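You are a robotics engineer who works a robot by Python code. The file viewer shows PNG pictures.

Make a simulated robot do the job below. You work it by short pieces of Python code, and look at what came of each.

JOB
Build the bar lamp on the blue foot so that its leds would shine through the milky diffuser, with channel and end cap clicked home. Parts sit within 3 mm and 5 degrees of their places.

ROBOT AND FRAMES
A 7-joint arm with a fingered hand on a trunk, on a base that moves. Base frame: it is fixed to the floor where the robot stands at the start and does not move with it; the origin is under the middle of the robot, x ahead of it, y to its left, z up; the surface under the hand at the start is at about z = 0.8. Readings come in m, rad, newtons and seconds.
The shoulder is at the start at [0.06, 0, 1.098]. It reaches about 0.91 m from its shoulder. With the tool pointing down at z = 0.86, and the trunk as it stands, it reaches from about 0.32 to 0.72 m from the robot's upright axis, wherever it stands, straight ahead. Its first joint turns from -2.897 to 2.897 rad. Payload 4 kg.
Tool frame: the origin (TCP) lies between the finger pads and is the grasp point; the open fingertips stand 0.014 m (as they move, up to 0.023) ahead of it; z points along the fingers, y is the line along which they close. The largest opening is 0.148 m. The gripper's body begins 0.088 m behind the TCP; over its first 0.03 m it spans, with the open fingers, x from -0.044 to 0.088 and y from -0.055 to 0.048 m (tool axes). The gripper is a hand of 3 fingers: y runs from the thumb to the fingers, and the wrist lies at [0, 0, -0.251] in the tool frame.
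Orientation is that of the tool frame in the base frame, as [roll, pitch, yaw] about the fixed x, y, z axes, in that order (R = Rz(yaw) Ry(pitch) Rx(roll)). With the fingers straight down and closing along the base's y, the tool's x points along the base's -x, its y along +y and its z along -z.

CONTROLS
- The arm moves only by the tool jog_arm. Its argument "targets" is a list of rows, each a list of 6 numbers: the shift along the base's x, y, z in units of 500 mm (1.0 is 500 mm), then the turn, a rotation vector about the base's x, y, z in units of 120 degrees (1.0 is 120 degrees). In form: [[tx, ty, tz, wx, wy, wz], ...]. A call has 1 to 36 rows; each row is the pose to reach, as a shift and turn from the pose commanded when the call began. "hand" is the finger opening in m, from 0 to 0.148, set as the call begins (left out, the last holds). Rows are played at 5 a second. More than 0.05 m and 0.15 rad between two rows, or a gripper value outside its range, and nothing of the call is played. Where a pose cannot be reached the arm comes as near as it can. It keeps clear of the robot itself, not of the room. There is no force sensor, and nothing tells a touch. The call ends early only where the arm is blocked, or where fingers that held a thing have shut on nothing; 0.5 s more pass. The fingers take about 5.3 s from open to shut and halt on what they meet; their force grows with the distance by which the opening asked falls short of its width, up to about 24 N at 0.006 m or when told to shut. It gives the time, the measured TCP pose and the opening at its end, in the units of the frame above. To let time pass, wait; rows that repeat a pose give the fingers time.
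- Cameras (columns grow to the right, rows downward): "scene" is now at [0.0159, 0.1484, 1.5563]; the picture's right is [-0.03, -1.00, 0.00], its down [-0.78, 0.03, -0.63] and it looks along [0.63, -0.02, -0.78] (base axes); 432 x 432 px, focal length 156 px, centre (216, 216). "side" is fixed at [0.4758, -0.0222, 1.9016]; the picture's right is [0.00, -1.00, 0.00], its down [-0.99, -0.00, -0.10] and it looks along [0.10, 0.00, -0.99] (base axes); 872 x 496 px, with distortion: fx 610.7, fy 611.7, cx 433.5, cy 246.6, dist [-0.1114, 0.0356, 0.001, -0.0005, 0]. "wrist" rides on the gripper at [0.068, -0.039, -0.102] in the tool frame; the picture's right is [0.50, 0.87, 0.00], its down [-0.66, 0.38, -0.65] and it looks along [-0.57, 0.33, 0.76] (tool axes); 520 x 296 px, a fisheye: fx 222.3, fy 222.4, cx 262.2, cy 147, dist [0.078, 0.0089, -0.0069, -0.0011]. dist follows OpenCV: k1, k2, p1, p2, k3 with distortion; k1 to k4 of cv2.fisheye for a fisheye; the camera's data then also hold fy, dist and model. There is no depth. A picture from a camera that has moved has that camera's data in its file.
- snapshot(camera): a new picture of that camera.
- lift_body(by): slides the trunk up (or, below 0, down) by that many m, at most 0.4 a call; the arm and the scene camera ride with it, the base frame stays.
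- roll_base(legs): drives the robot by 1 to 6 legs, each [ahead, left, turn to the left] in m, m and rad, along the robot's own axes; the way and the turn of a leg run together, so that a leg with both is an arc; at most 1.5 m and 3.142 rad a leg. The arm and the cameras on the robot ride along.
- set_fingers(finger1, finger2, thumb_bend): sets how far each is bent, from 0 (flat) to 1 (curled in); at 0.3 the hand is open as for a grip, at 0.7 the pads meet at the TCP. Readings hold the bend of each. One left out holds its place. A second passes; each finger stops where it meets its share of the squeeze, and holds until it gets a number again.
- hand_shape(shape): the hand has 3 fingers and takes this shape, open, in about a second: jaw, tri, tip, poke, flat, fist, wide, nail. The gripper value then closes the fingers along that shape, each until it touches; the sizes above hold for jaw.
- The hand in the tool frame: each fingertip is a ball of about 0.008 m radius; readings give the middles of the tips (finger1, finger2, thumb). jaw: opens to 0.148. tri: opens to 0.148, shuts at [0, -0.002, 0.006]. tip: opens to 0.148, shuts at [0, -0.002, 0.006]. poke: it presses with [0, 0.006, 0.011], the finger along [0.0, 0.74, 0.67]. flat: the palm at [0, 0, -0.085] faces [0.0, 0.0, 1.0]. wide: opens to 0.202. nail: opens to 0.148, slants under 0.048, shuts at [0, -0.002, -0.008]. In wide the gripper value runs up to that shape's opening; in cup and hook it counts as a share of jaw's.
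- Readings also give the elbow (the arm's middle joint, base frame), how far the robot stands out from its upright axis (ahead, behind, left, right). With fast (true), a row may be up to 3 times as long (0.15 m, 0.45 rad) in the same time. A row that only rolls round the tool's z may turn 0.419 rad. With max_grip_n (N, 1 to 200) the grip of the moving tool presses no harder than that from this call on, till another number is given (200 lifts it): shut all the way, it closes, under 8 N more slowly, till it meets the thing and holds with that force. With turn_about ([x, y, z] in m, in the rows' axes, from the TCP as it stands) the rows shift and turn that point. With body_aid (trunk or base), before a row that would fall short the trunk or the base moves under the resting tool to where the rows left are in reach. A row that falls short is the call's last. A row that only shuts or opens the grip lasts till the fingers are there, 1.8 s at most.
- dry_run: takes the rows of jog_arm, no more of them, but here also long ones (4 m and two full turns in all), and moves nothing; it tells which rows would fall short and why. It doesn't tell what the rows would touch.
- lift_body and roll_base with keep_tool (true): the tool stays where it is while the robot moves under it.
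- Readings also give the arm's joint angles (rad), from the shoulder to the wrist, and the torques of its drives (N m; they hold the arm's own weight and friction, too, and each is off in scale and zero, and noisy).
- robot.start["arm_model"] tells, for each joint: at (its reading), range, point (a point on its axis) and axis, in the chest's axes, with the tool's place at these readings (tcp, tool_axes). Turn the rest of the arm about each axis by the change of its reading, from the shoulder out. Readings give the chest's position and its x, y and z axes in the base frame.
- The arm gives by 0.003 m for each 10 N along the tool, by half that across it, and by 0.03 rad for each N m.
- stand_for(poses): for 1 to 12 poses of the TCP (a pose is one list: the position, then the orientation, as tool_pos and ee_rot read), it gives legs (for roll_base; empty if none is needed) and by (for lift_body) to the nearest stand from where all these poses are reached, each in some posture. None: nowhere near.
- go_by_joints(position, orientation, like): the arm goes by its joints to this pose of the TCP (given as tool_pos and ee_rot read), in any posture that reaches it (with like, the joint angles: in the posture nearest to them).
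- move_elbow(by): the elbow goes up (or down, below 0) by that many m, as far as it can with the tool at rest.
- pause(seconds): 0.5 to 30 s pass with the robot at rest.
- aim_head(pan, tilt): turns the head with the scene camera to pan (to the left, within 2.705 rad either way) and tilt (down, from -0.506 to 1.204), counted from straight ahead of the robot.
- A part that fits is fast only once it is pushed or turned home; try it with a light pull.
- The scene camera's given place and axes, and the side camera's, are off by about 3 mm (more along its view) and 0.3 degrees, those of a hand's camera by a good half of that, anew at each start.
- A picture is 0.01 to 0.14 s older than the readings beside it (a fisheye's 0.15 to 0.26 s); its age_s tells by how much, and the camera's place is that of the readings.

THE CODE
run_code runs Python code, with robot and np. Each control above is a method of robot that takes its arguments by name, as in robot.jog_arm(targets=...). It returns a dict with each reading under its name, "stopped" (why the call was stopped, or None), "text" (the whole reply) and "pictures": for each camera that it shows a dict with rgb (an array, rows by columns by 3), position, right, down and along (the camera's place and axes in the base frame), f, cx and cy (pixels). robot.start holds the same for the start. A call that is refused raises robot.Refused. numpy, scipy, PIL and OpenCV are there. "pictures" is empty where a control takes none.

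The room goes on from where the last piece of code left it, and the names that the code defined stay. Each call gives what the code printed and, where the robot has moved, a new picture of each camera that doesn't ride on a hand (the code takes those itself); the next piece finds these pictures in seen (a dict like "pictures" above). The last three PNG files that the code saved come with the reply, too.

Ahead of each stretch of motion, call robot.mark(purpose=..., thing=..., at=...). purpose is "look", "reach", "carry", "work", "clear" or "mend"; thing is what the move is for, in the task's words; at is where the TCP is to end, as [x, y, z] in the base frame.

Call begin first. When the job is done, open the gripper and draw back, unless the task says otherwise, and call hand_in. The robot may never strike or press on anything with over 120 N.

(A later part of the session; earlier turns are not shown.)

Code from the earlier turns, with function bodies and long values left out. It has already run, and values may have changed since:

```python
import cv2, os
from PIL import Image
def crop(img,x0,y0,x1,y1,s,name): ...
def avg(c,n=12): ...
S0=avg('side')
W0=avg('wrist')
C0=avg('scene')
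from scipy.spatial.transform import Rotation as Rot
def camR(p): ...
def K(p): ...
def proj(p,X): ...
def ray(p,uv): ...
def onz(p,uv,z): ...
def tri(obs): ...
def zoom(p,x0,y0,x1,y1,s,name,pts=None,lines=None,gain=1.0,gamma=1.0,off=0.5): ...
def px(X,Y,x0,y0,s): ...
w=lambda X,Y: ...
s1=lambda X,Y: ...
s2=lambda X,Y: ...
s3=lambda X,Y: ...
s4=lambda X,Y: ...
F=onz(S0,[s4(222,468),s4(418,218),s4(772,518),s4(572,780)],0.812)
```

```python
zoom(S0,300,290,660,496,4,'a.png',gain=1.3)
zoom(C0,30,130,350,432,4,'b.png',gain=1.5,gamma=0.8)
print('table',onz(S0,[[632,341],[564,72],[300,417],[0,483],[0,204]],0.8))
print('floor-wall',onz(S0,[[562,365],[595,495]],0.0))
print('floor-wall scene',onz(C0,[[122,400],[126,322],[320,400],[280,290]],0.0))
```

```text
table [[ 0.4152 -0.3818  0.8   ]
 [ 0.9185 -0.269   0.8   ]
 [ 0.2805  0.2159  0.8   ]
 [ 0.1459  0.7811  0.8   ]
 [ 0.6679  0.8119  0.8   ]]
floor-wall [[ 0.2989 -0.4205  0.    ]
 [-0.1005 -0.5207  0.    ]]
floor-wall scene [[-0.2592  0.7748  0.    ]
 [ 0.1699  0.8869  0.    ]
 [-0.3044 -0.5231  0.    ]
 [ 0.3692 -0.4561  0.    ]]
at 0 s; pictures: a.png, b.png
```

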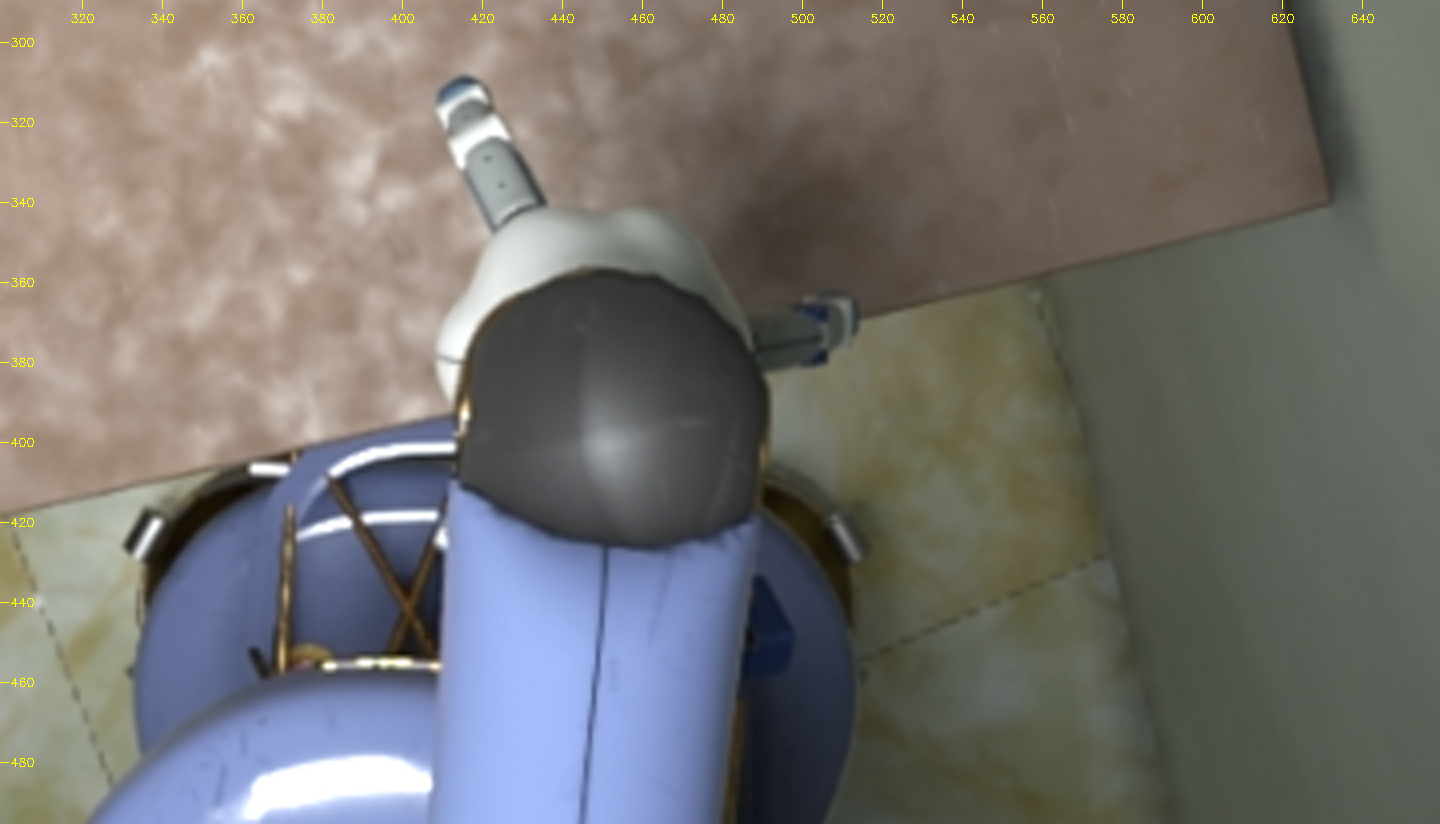

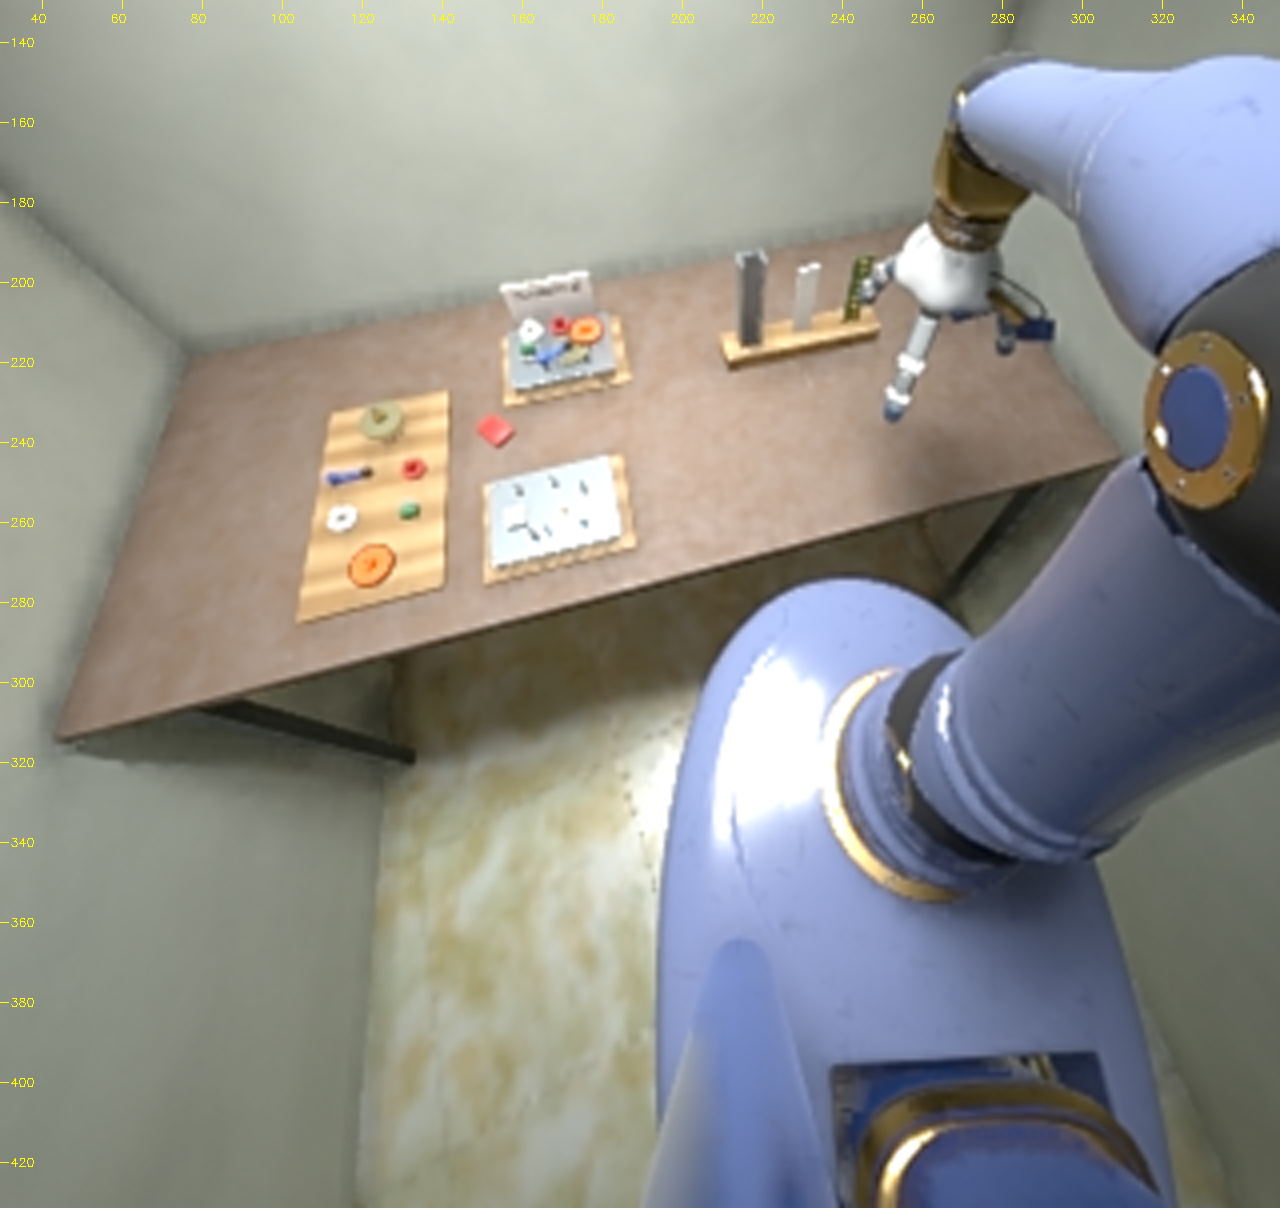

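```python
R0=np.diag([-1.,1,-1])
def Rz(deg): return Rot.from_euler('z',deg,degrees=True).as_matrix()
def Rdown(deg): return Rz(deg)@R0
cmd={'p':np.array([0.3935,-0.0416,1.0817]),'R':R0.copy()}
LOG=[]
def show(r):
    global last
    last=r
    Rm=Rot.from_euler('xyz',r['ee_rot']).as_matrix()
    LOG.append((cmd['p'].copy(),cmd['R'].copy(),r))
    print('t',r['time'],'stopped',r['stopped'],'pos',r['tool_pos'],'err mm',np.round((np.array(r['tool_pos'])-cmd['p'])*1e3,1),'rot err mrad',np.round(Rot.from_matrix(Rm@cmd['R'].T).as_rotvec()*1e3,1),'gap',r['finger_gap'])
    print('  q',r['joint angles'],'tq',r['joint torques'],'chest',r['chest position'])
    print('  tips',r['fingertips'],r['bend'])
def rows_for(poses):
    return [list(np.r_[(p-cmd['p'])/0.5,Rot.from_matrix(R@cmd['R'].T).as_rotvec()/np.radians(120)]) for p,R in poses]
def play(poses,dry=False,**kw):
    rows=[[float(x) for x in r] for r in rows_for(poses)]
    if dry: return print(robot.dry_run(targets=rows)['text'])
    r=robot.jog_arm(targets=rows,**kw)
    cmd['p'],cmd['R']=poses[-1][0].copy(),poses[-1][1].copy()
    show(r)
    if r['stopped']: print(r['text'])
    return r
def path(pts,R=None,v=0.035,w=0.11,n=None,rad=0.03,turn=(0,1),ease=True):
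    pts=[cmd['p']]+[np.array(p,float) for p in pts]; R=cmd['R'] if R is None else R
    Q=[pts[0]]
    for i in range(1,len(pts)-1):
        a,b,c=pts[i-1],pts[i],pts[i+1]; la,lc=np.linalg.norm(b-a),np.linalg.norm(c-b)
        A=b+(a-b)*min(rad/la,0.5); C=b+(c-b)*min(rad/lc,0.5)
        Q+=[(1-t)**2*A+2*t*(1-t)*b+t*t*C for t in np.linspace(0,1,12)]
    Q=np.array(Q+[pts[-1]]); s=np.r_[0,np.cumsum(np.linalg.norm(np.diff(Q,axis=0),axis=1)+1e-12)]
    rv=Rot.from_matrix(R@cmd['R'].T).as_rotvec()
    if n is None: n=int(min(36,max(2,np.ceil((1.35 if ease else 1)*max(s[-1]/v,np.linalg.norm(rv)/w/(turn[1]-turn[0]))))))
    t=(np.arange(n)+.5)/n; sp=np.minimum(1,np.minimum(t,1-t)/0.25) if ease else np.ones(n); u=np.cumsum(sp)/sp.sum()
    return [(np.array([np.interp(x*s[-1],s,Q[:,k]) for k in range(3)]),Rot.from_rotvec(rv*np.clip((x-turn[0])/(turn[1]-turn[0]),0,1)).as_matrix()@cmd['R']) for x in u]
def avg(c,n=10):
    rs=[robot.snapshot(camera=c) for _ in range(n+1)][1:]
    ims=[r['pictures'][c] for r in rs]
    p=dict(ims[-1]); p['f32']=np.mean([i['rgb'].astype(np.float32) for i in ims],0); p['rgb']=np.clip(p['f32']+.5,0,255).astype(np.uint8)
    p['cmd']=(cmd['p'].copy(),cmd['R'].copy()); p['read']={k:v for k,v in rs[-1].items() if k!='pictures'}
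    return p
pp=path([[0.6055,0.1171,1.045]],Rdown(-16.5))
play(pp,dry=True)
robot.mark(purpose='reach',thing='channel',at=[0.6055,0.1171,0.93])
r=play(pp,hand=0.08)
```

```text
every row is in reach
fingertips at the last pose, as now bent (base frame): [[0.549, 0.177, 1.039], [0.685, 0.136, 1.039], [0.582, 0.039, 1.039]]
t 2.7 stopped None pos [0.6049, 0.1184, 1.0444] err mm [-0.6  1.3 -0.6] rot err mrad [-2.5  0.7  1.4] gap 0.0796
  q [-0.298, 0.668, -0.152, 1.159, 0.096, 1.321, -1.127] tq [0.52, -17.87, 0.0, -5.81, 0.11, 0.05, 0.01] chest [0.0002, 0.0006, 1.0982]
  tips [[0.0415, 0.0247, 0.0064], [-0.0411, 0.0238, 0.0059], [-0.0001, -0.048, 0.0062]] [0.49, 0.49, 0.48]
at 3 s; pictures: scene, side
```

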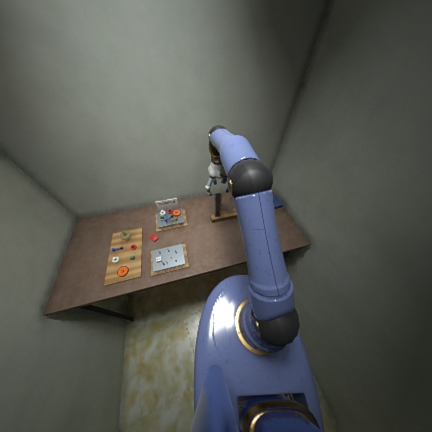

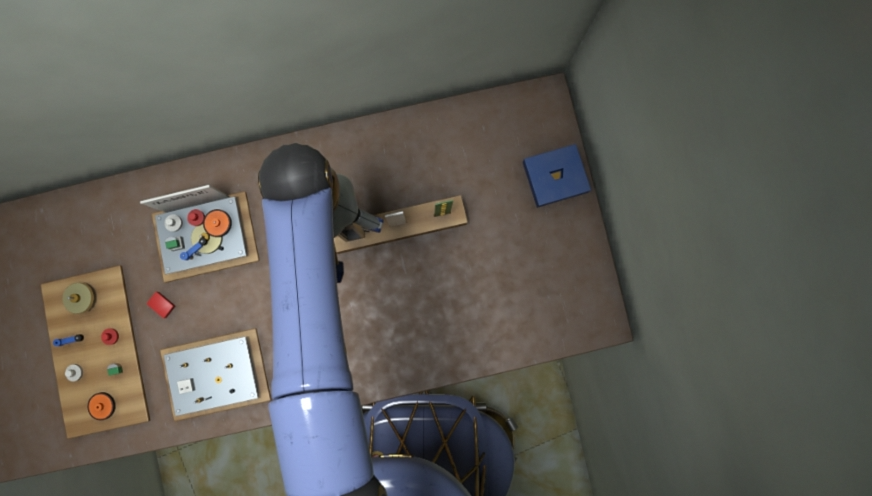

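```python
W1=avg('wrist')
print(W1['read']); print({k:v for k,v in W1.items() if k in('position','right','down','along')})
zoom(W1,0,0,520,296,3,'a.png',gain=1.2)
zoom(W1,215,70,310,160,12,'b.png',gain=1.0)
```

```text
{'stopped': None, 'text': 'taken', 'taken': ''}
{'position': array([0.5309, 0.0992, 1.1469]), 'right': array([-0.2318,  0.9728, -0.0003]), 'down': array([0.7362, 0.1757, 0.6536]), 'along': array([ 0.6358,  0.1513, -0.7568])}
at 3 s; pictures: a.png, b.png
```

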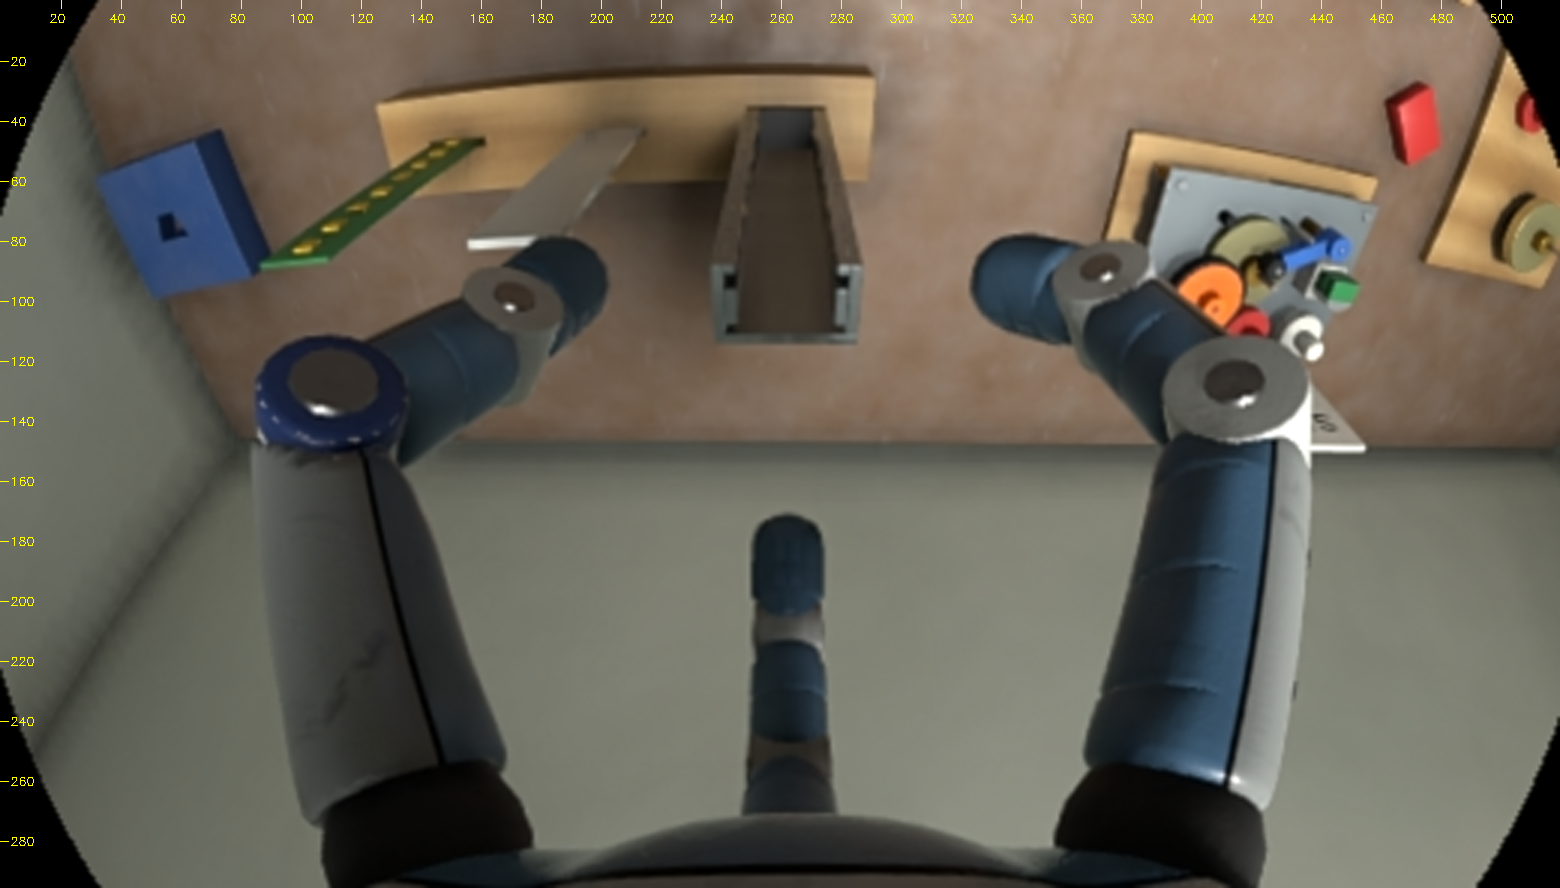

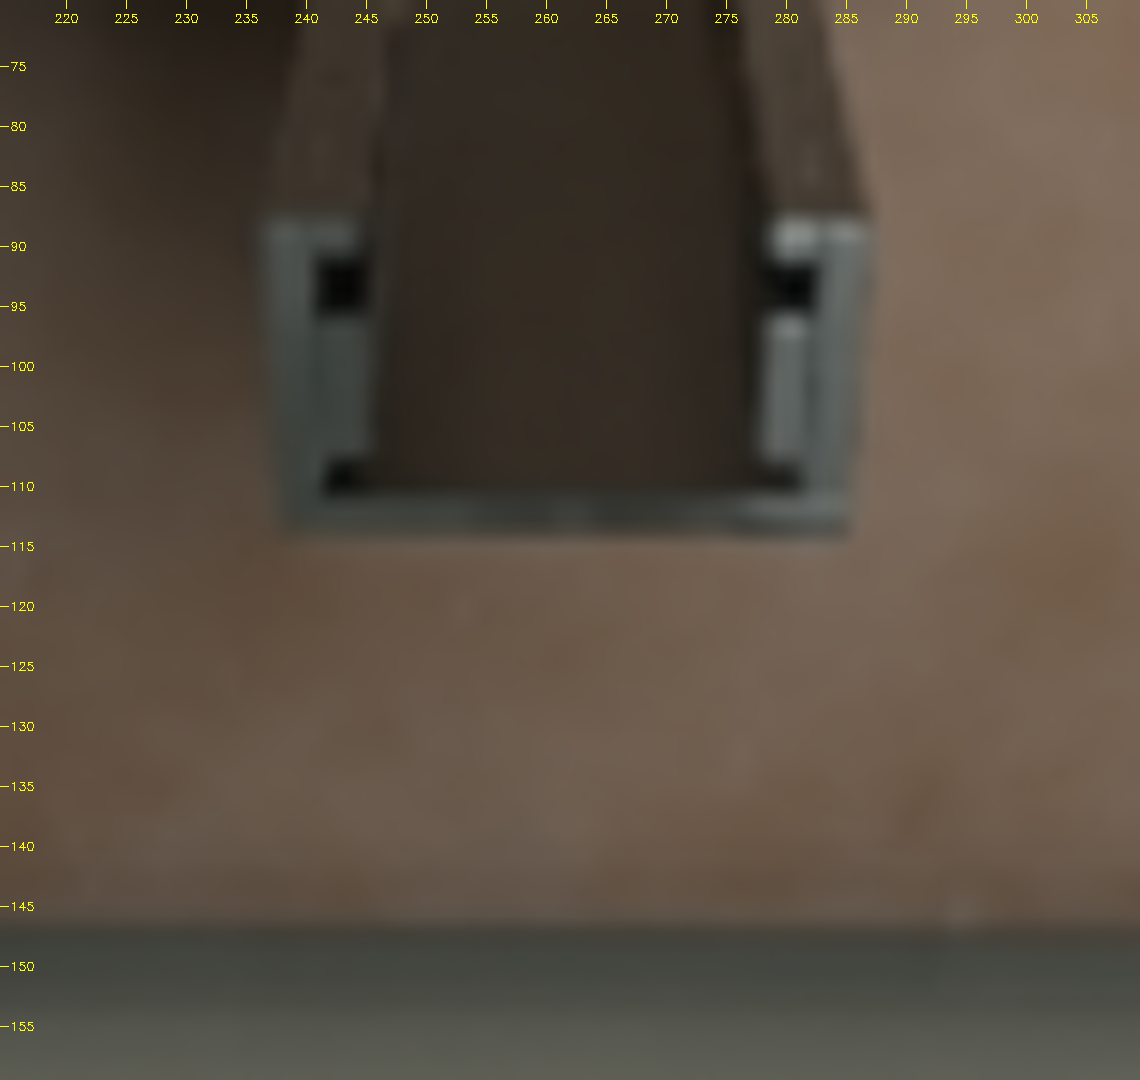

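```python
w1=lambda X,Y:px(X,Y,215,70,12)
for n,obs in [('front left',[(W1,w1(873,216)),(W0,w(1105,1072)),(S0,s2(238,565))]),('back left',[(W1,w1(850,538)),(W0,w(1068,1130)),(S0,s2(187,328))])]:
    print(n,*tri(obs)); print(n,*tri(obs[:2]))
def loc(X,c,yaw): return (np.atleast_2d(X)-np.array(c))@Rz(yaw)
pts=[(258,216),(873,216),(850,538),(275,538),(357,216),(772,216),(315,258),(820,258),(315,316),(817,316),(368,316),(765,316),(370,458),(760,460),(324,492),(803,492)]
X=onz(W1,[w1(*p) for p in pts],1.003); print(X[:4],X[:4].mean(0))
print(np.round(loc(X,X[:4].mean(0),13.4)*1e3,1))
zoom(W1,25,35,100,105,14,'a.png',gain=1.5)
zoom(W1,450,20,495,62,22,'b.png',gain=1.2)
zoom(W1,80,15,300,100,7,'c.png',gain=1.3)
```

```text
front left [0.5923 0.132  1.003 ] [array([ 0.16, -1.8 ]), array([0.67, 0.26]), array([ 0.56, -1.08])]
front left [0.5945 0.1326 1.0012] [array([-0.18,  0.1 ]), array([ 0.09, -0.02])]
back left [0.6136 0.1373 1.0042] [array([ 0.66, -1.37]), array([0.1 , 0.29]), array([ 0.35, -0.59])]
back left [0.6153 0.1379 1.0029] [array([ 0.53, -0.32]), array([-0.26,  0.08])]
[[0.602  0.0971 1.003 ]
 [0.5936 0.1323 1.003 ]
 [0.6156 0.1375 1.003 ]
 [0.6241 0.1019 1.003 ]] [0.6088 0.1172 1.003 ]
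[[-11.3 -18.    0. ]
 [-11.3  18.2   0. ]
 [ 11.3  18.2   0. ]
 [ 11.3 -18.4   0. ]
 [-11.2 -12.2   0. ]
 [-11.2  12.3   0. ]
 [ -8.5 -14.8   0. ]
 [ -8.5  15.2   0. ]
 [ -4.6 -15.    0. ]
 [ -4.6  15.3   0. ]
 [ -4.5 -11.8   0. ]
 [ -4.5  12.1   0. ]
 [  5.4 -12.1   0. ]
 [  5.6  12.2   0. ]
 [  7.9 -15.1   0. ]
 [  7.9  15.    0. ]]
at 3 s; pictures: a.png, b.png, c.png
```

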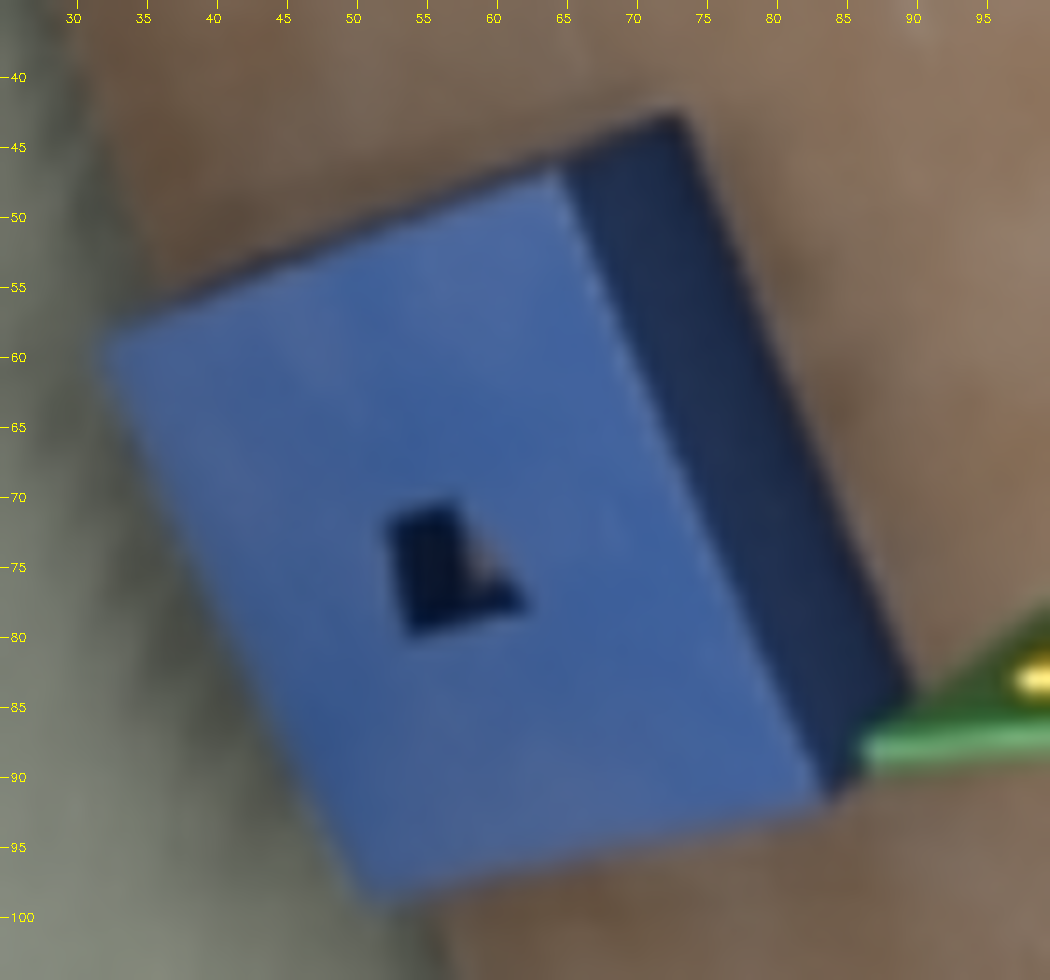

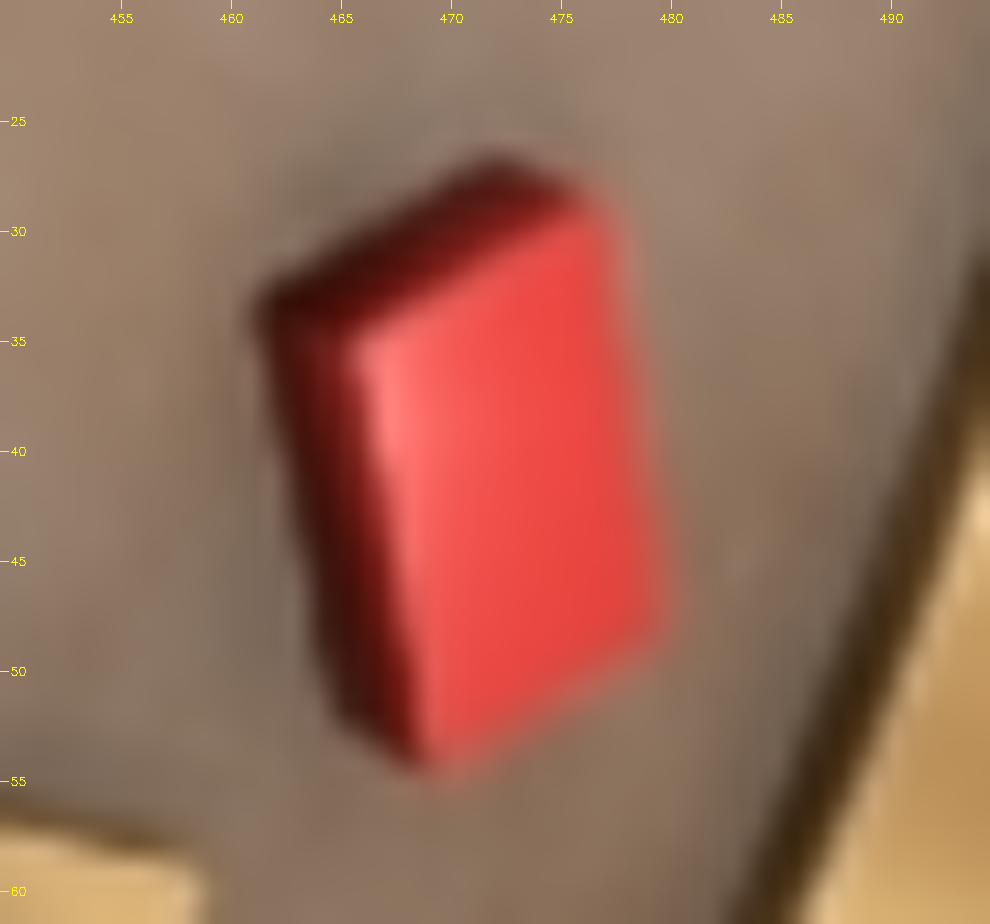

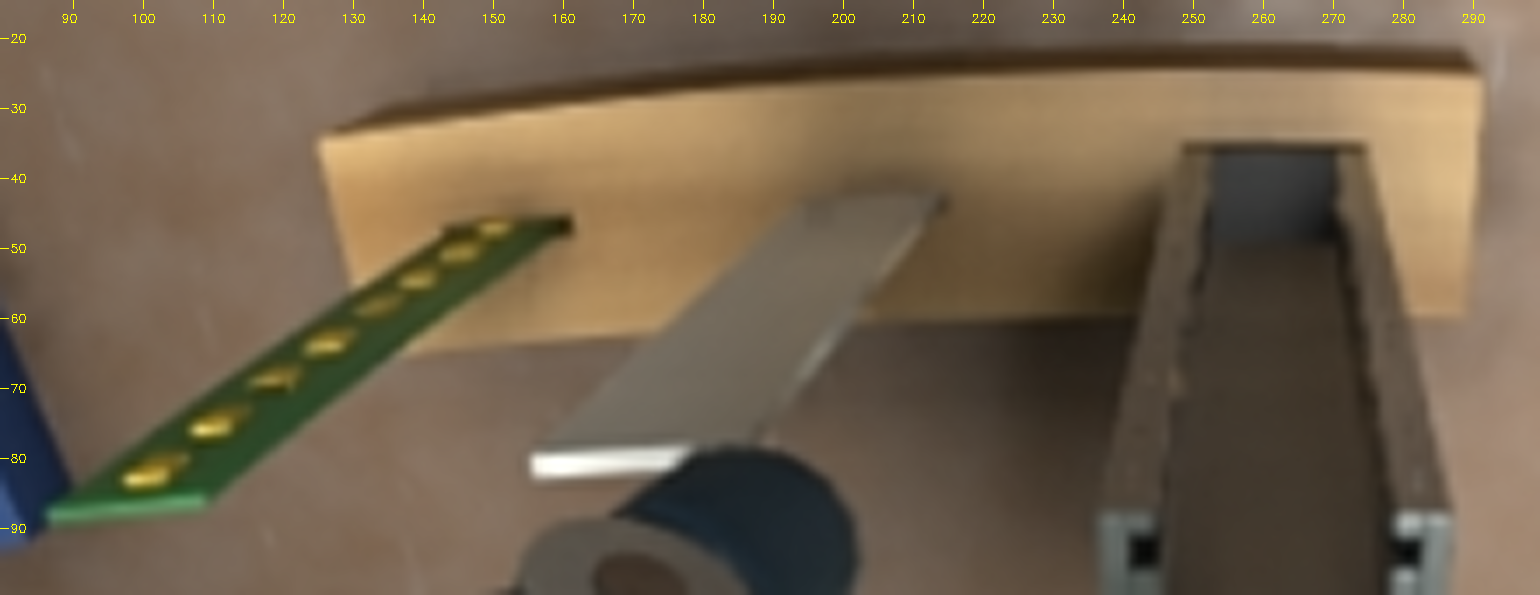

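```python
W0['cmd']=(np.array([0.3935,-0.0416,1.0817]),R0.copy())
for Wk in (W0,W1):
    p,R=Wk['cmd']; print(R.T@(Wk['position']-p), (camR(Wk)@R).ravel())
def sphere_outline(p,c,r):
    d=c-p['position'];D=np.linalg.norm(d);d/=D;a=np.cross(d,[0.3,0.2,1]);a/=np.linalg.norm(a);b=np.cross(d,a)
    t=np.linspace(0,2*np.pi,40)[:,None]; return c-d*r*r/D+r*np.sqrt(1-r*r/D/D)*(np.cos(t)*a+np.sin(t)*b)
def tips(gap):
    r=gap/2+0.008; return np.array([[.866*r,.5*r,.006],[-.866*r,.5*r,.006],[0,-r,.006]])
for Wk,g,nm,box in ((W0,0.148,'a.png',(95,40,430,230,4)),(W1,0.080,'b.png',(150,65,380,205,6))):
    p,R=Wk['cmd']; d=Wk['position']-(p+R@[0.068,-0.039,-0.102])
    L=[sphere_outline(Wk,p+R@t,0.008) for t in tips(g)]+[(sphere_outline(Wk,p+R@t+d,0.008),(255,0,0)) for t in tips(g)]
    zoom(Wk,*box,nm,lines=L,gain=1.5)
wf=lambda X,Y:px(X,Y,25,35,14)
for a,b in [(wf(558,163),s3(335,995)),(wf(828,805),s3(130,338)),(wf(362,912),s3(855,122)),(wf(92,342),s3(1068,772)),(wf(684,105),s3(308,1022))]:
    print(*tri([(W1,a),(S0,b)]))
wc=lambda X,Y:px(X,Y,450,20,22)
for a,b in [(wc(348,345),s4(772,518)),(wc(428,790),s4(418,218)),(wc(677,635),s4(222,468)),(wc(605,190),s4(572,780)),(wc(245,298),s4(815,520))]:
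    print(*tri([(W1,a),(S0,b)]))
```

```text
[ 0.0666 -0.0387 -0.1019] [ 0.4993  0.8665 -0.001  -0.6566  0.3776 -0.6529 -0.5653  0.3266  0.7575]
[ 0.0664 -0.0384 -0.1019] [ 0.4986  0.8669  0.0003 -0.656   0.3775 -0.6536 -0.5667  0.3256  0.7569]
[ 0.657  -0.2088  0.8309] [array([-0.07, -0.22]), array([-0.06, -0.21])]
[ 0.7419 -0.1838  0.8322] [array([-0.1 , -0.19]), array([-0.1 , -0.19])]
[ 0.7709 -0.2784  0.8331] [array([-0.08, -0.15]), array([-0.08, -0.17])]
[ 0.686  -0.3042  0.831 ] [array([-0.01, -0.03]), array([-0.01, -0.03])]
[ 0.6578 -0.2095  0.806 ] [array([-0.09, -0.31]), array([-0.08, -0.3 ])]
[0.4794 0.4512 0.8095] [array([ 0.26, -1.05]), array([-0.25, -1.03])]
[0.5063 0.4852 0.8103] [array([ 0.35, -0.94]), array([-0.13, -1.02])]
[0.4831 0.5024 0.8114] [array([ 0.24, -0.77]), array([-0.16, -0.83])]
[0.4558 0.4693 0.8097] [array([ 0.23, -1.18]), array([-0.35, -1.14])]
[0.4792 0.4536 0.7942] [array([ 0.22, -0.94]), array([-0.23, -0.94])]
at 3 s; pictures: a.png, b.png
```

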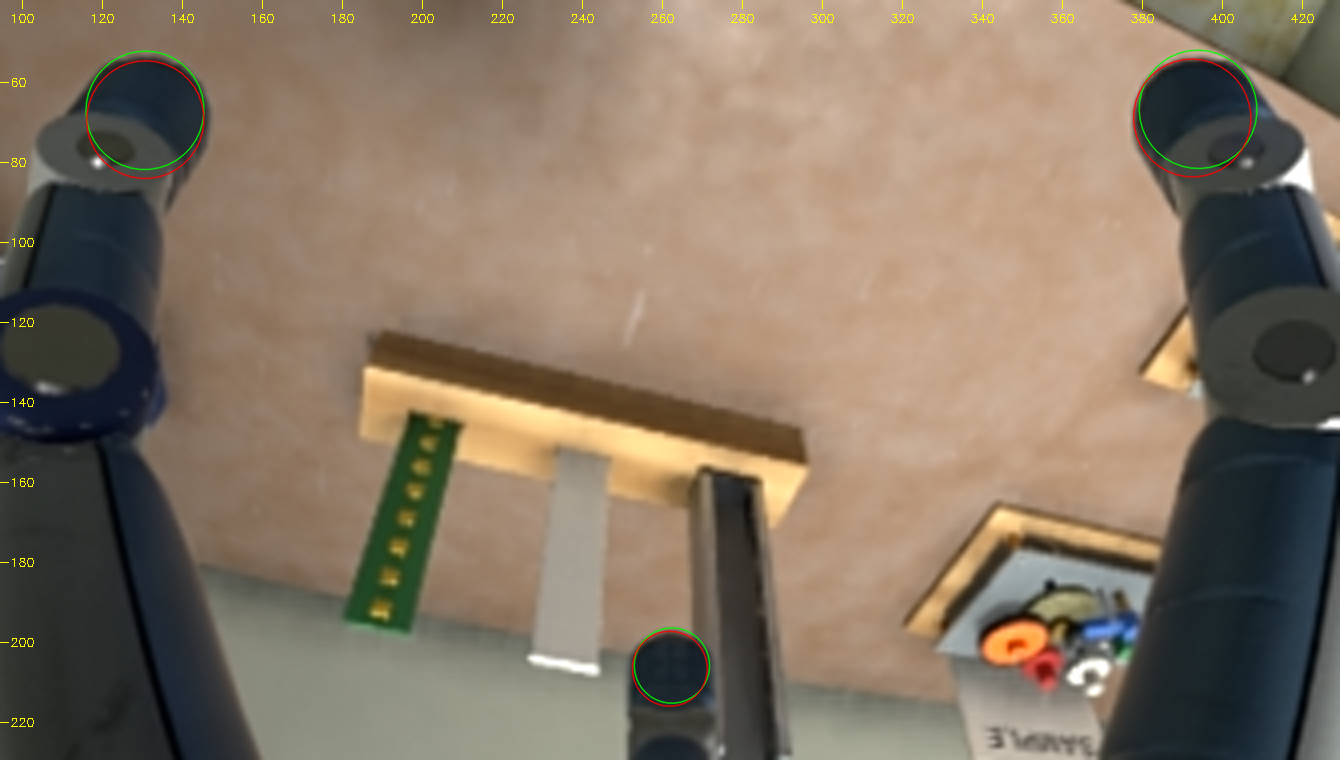

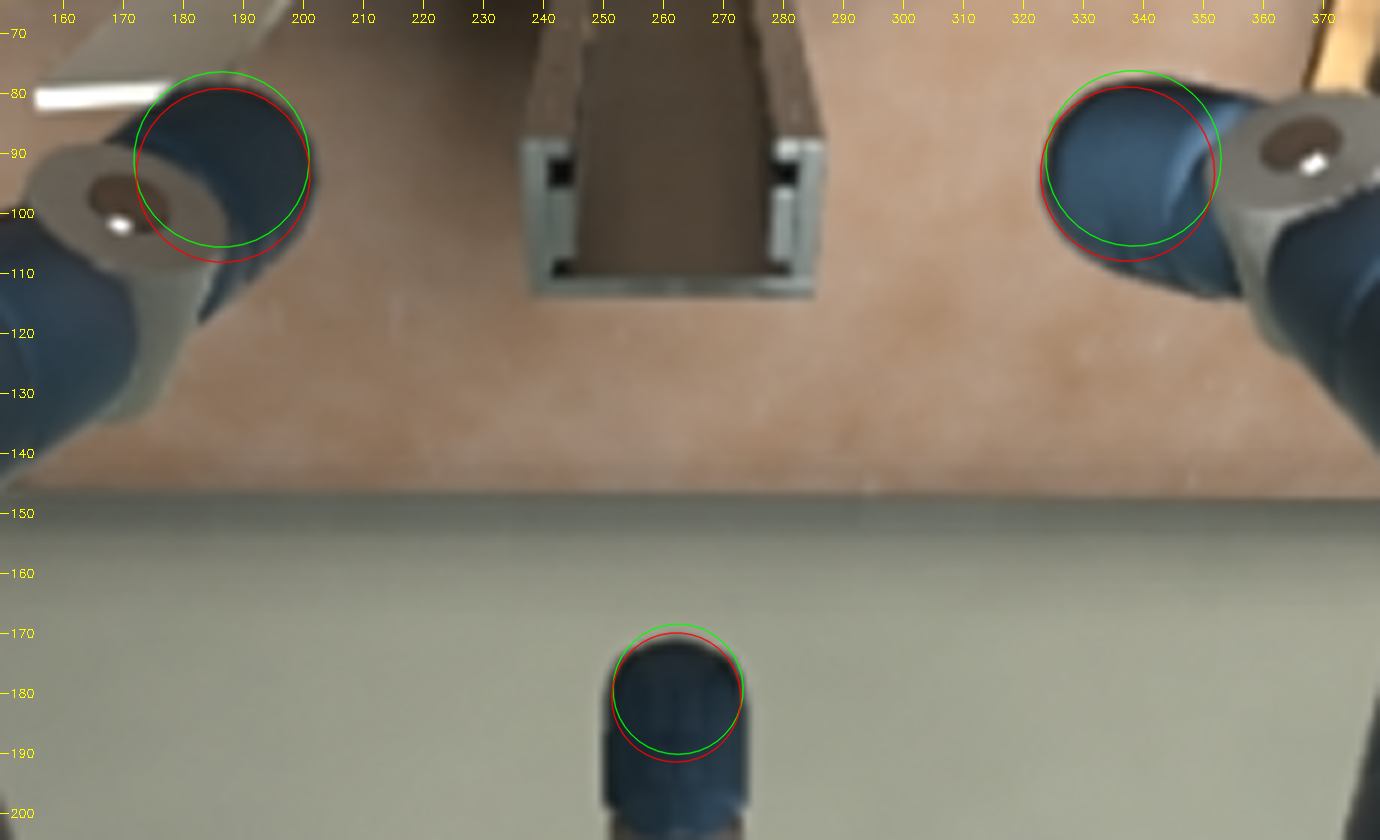

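```python
robot.mark(purpose='reach',thing='channel',at=[0.6065,0.1168,0.932])
r=play(path([[0.6065,0.1168,0.932]],v=0.022),hand=0.056)
W2=avg('wrist')
p,R=W2['cmd']; print(R.T@(W2['position']-p), (camR(W2)@R).ravel())
zoom(W2,0,0,520,296,3,'a.png',gain=1.3)
zoom(W2,195,210,330,296,10,'b.png',gain=1.3)
```

```text
t 4.5 stopped None pos [0.6071, 0.1161, 0.932] err mm [ 0.6 -0.7  0. ] rot err mrad [-1.9  2.7  1.4] gap 0.0559
  q [-0.307, 0.78, -0.159, 1.323, 0.127, 1.052, -1.154] tq [0.16, -19.47, -0.65, -5.0, 0.02, 0.02, 0.04] chest [0.0003, 0.0007, 1.0983]
  tips [[0.0307, 0.0181, 0.0061], [-0.0313, 0.0179, 0.0058], [-0.0004, -0.0363, 0.0056]] [0.55, 0.55, 0.55]
[ 0.0673 -0.0394 -0.1025] [ 0.5001  0.866   0.0007 -0.6555  0.379  -0.6532 -0.5659  0.3262  0.7572]
at 5 s; pictures: scene, side, a.png, b.png
```

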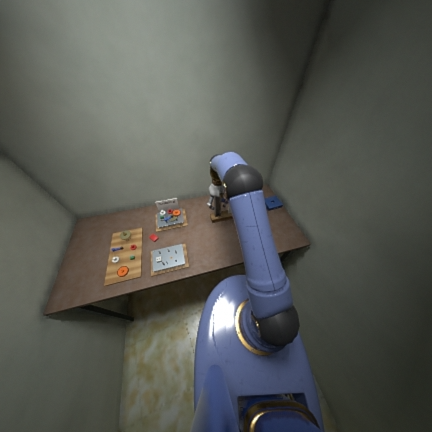

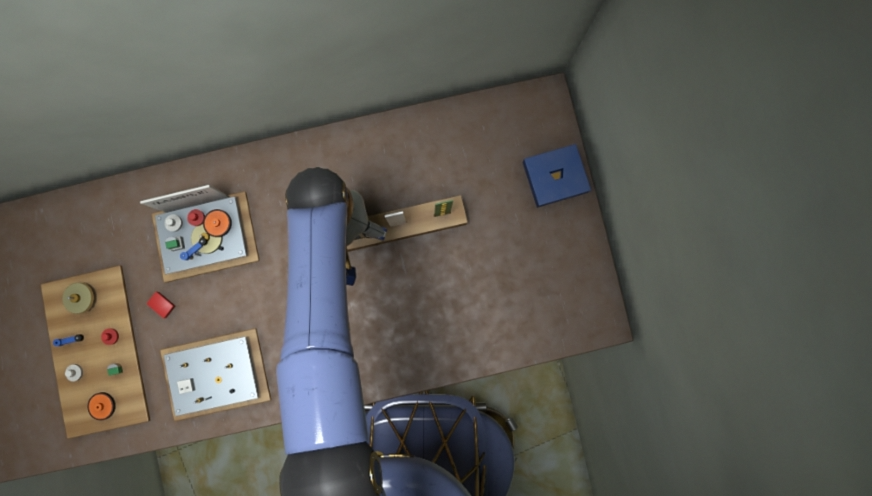

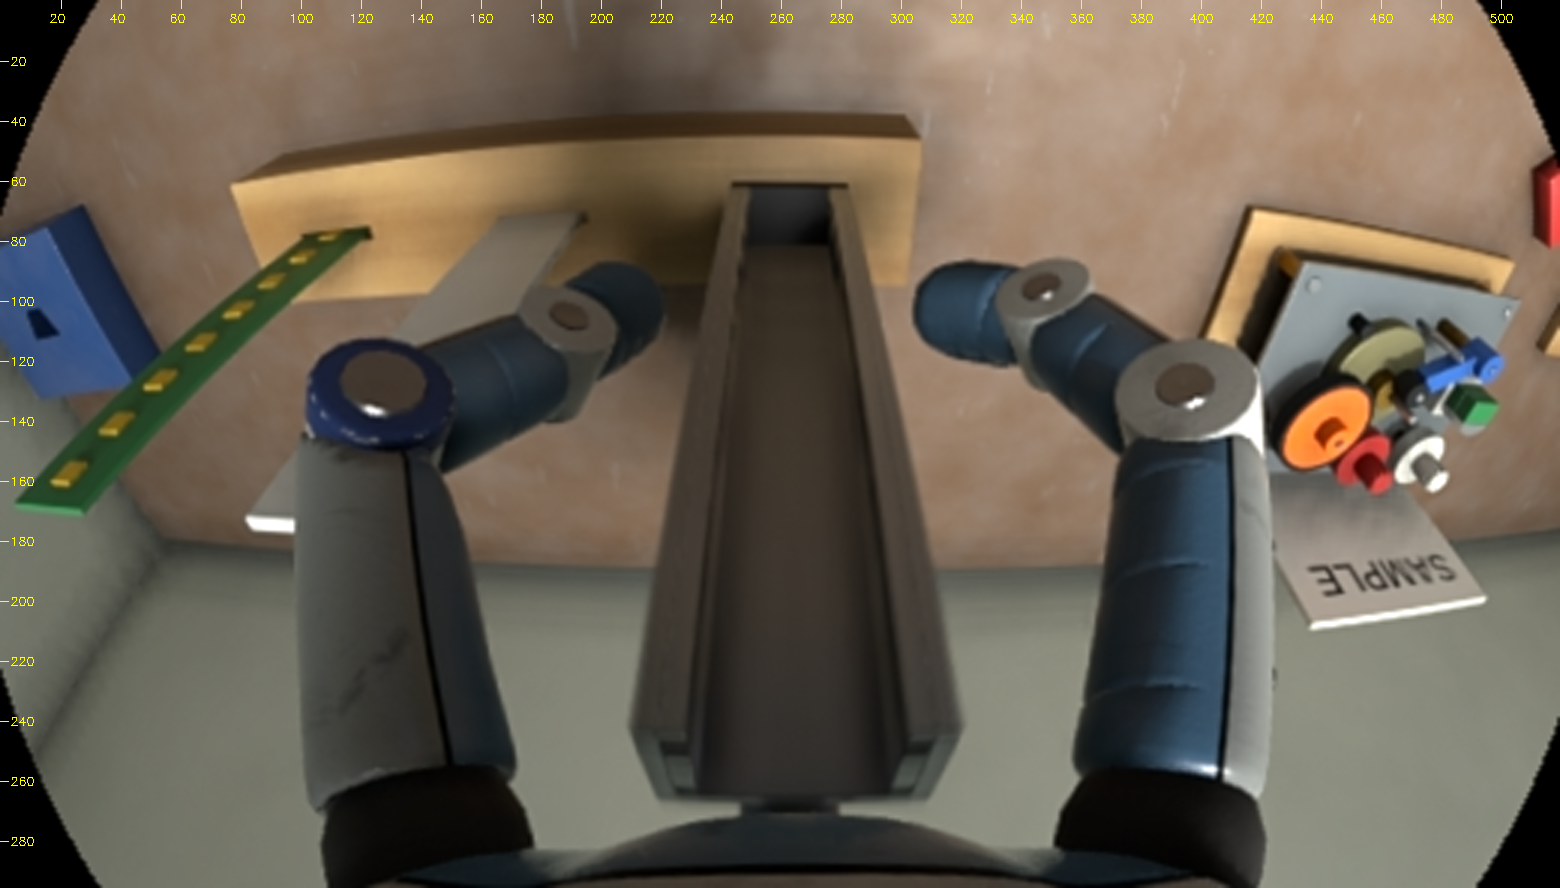

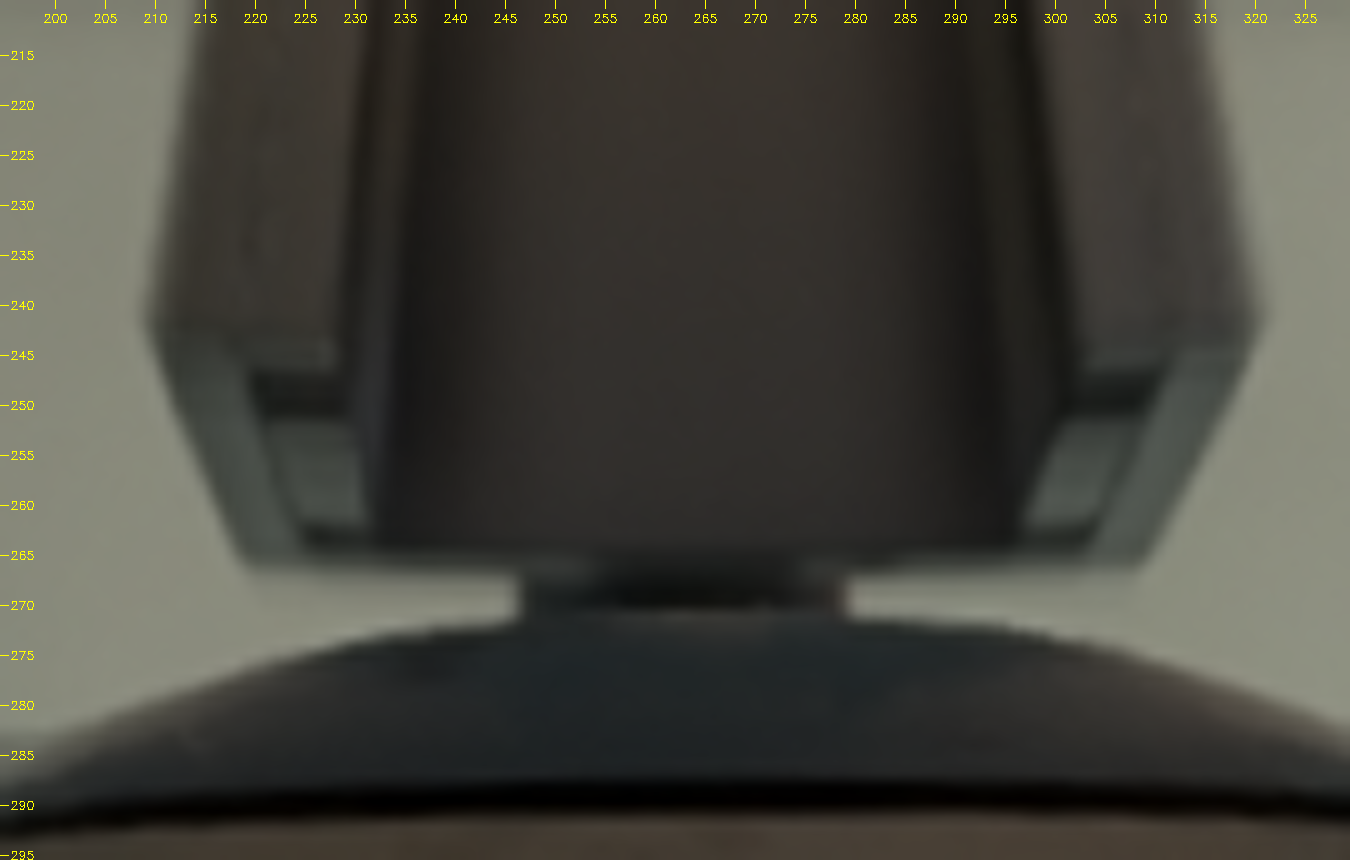

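```python
def hold(n=1): return [(cmd['p'].copy(),cmd['R'].copy())]*n
r=play(hold(1),hand=0.0)
print(r['text'])
W3=avg('wrist')
p,R=W3['cmd']; print(R.T@(W3['position']-p), (camR(W3)@R).ravel())
zoom(W3,0,0,520,296,3,'a.png',gain=1.3)
```

```text
t 8.0 stopped None pos [0.6071, 0.1162, 0.932] err mm [ 0.6 -0.6  0. ] rot err mrad [-1.9  2.7  1.4] gap 0.034
  q [-0.307, 0.778, -0.159, 1.323, 0.127, 1.051, -1.154] tq [0.29, -19.54, -0.49, -5.96, 0.05, 0.07, 0.02] chest [0.0003, 0.0006, 1.0983]
  tips [[0.0229, 0.0154, 0.0051], [-0.0115, 0.0062, 0.0041], [-0.0004, -0.0255, 0.0054]] [0.6, 0.69, 0.6]
time: 8.0
tool_pos: [0.6071, 0.1162, 0.932]
ee_rot: [-3.139, -0.002, 2.855]
finger_gap: 0.034
shape: jaw
bend: [0.6, 0.69, 0.6]
fingertips: [[0.0229, 0.0154, 0.0051], [-0.0115, 0.0062, 0.0041], [-0.0004, -0.0255, 0.0054]]
joint angles: [-0.307, 0.778, -0.159, 1.323, 0.127, 1.051, -1.154]
joint torques: [0.29, -19.54, -0.49, -5.96, 0.05, 0.07, 0.02]
elbow: [0.3117, 0.0739, 1.3139]
joints allow a turn about the tool's z of: [4.712, -2.443]
trunk travel left (down, up): [-0.533, 0.057]
robot x, y, heading: [-0.0023, 0.0009, -0.0]
stands out: [0.665, 0.285, 0.329, 0.261]
chest position: [0.0003, 0.0006, 1.0983]
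chest axes: [[1.0, 0.0, -0.0002], [0.0, 1.0, -0.0001], [0.0002, 0.0001, 1.0]]
head pan, tilt: [-0.035, 0.894]
[ 0.0672 -0.0393 -0.1021] [ 0.5002  0.8659  0.0007 -0.6559  0.3794 -0.6526 -0.5653  0.3259  0.7577]
at 8 s; pictures: scene, side, a.png
```

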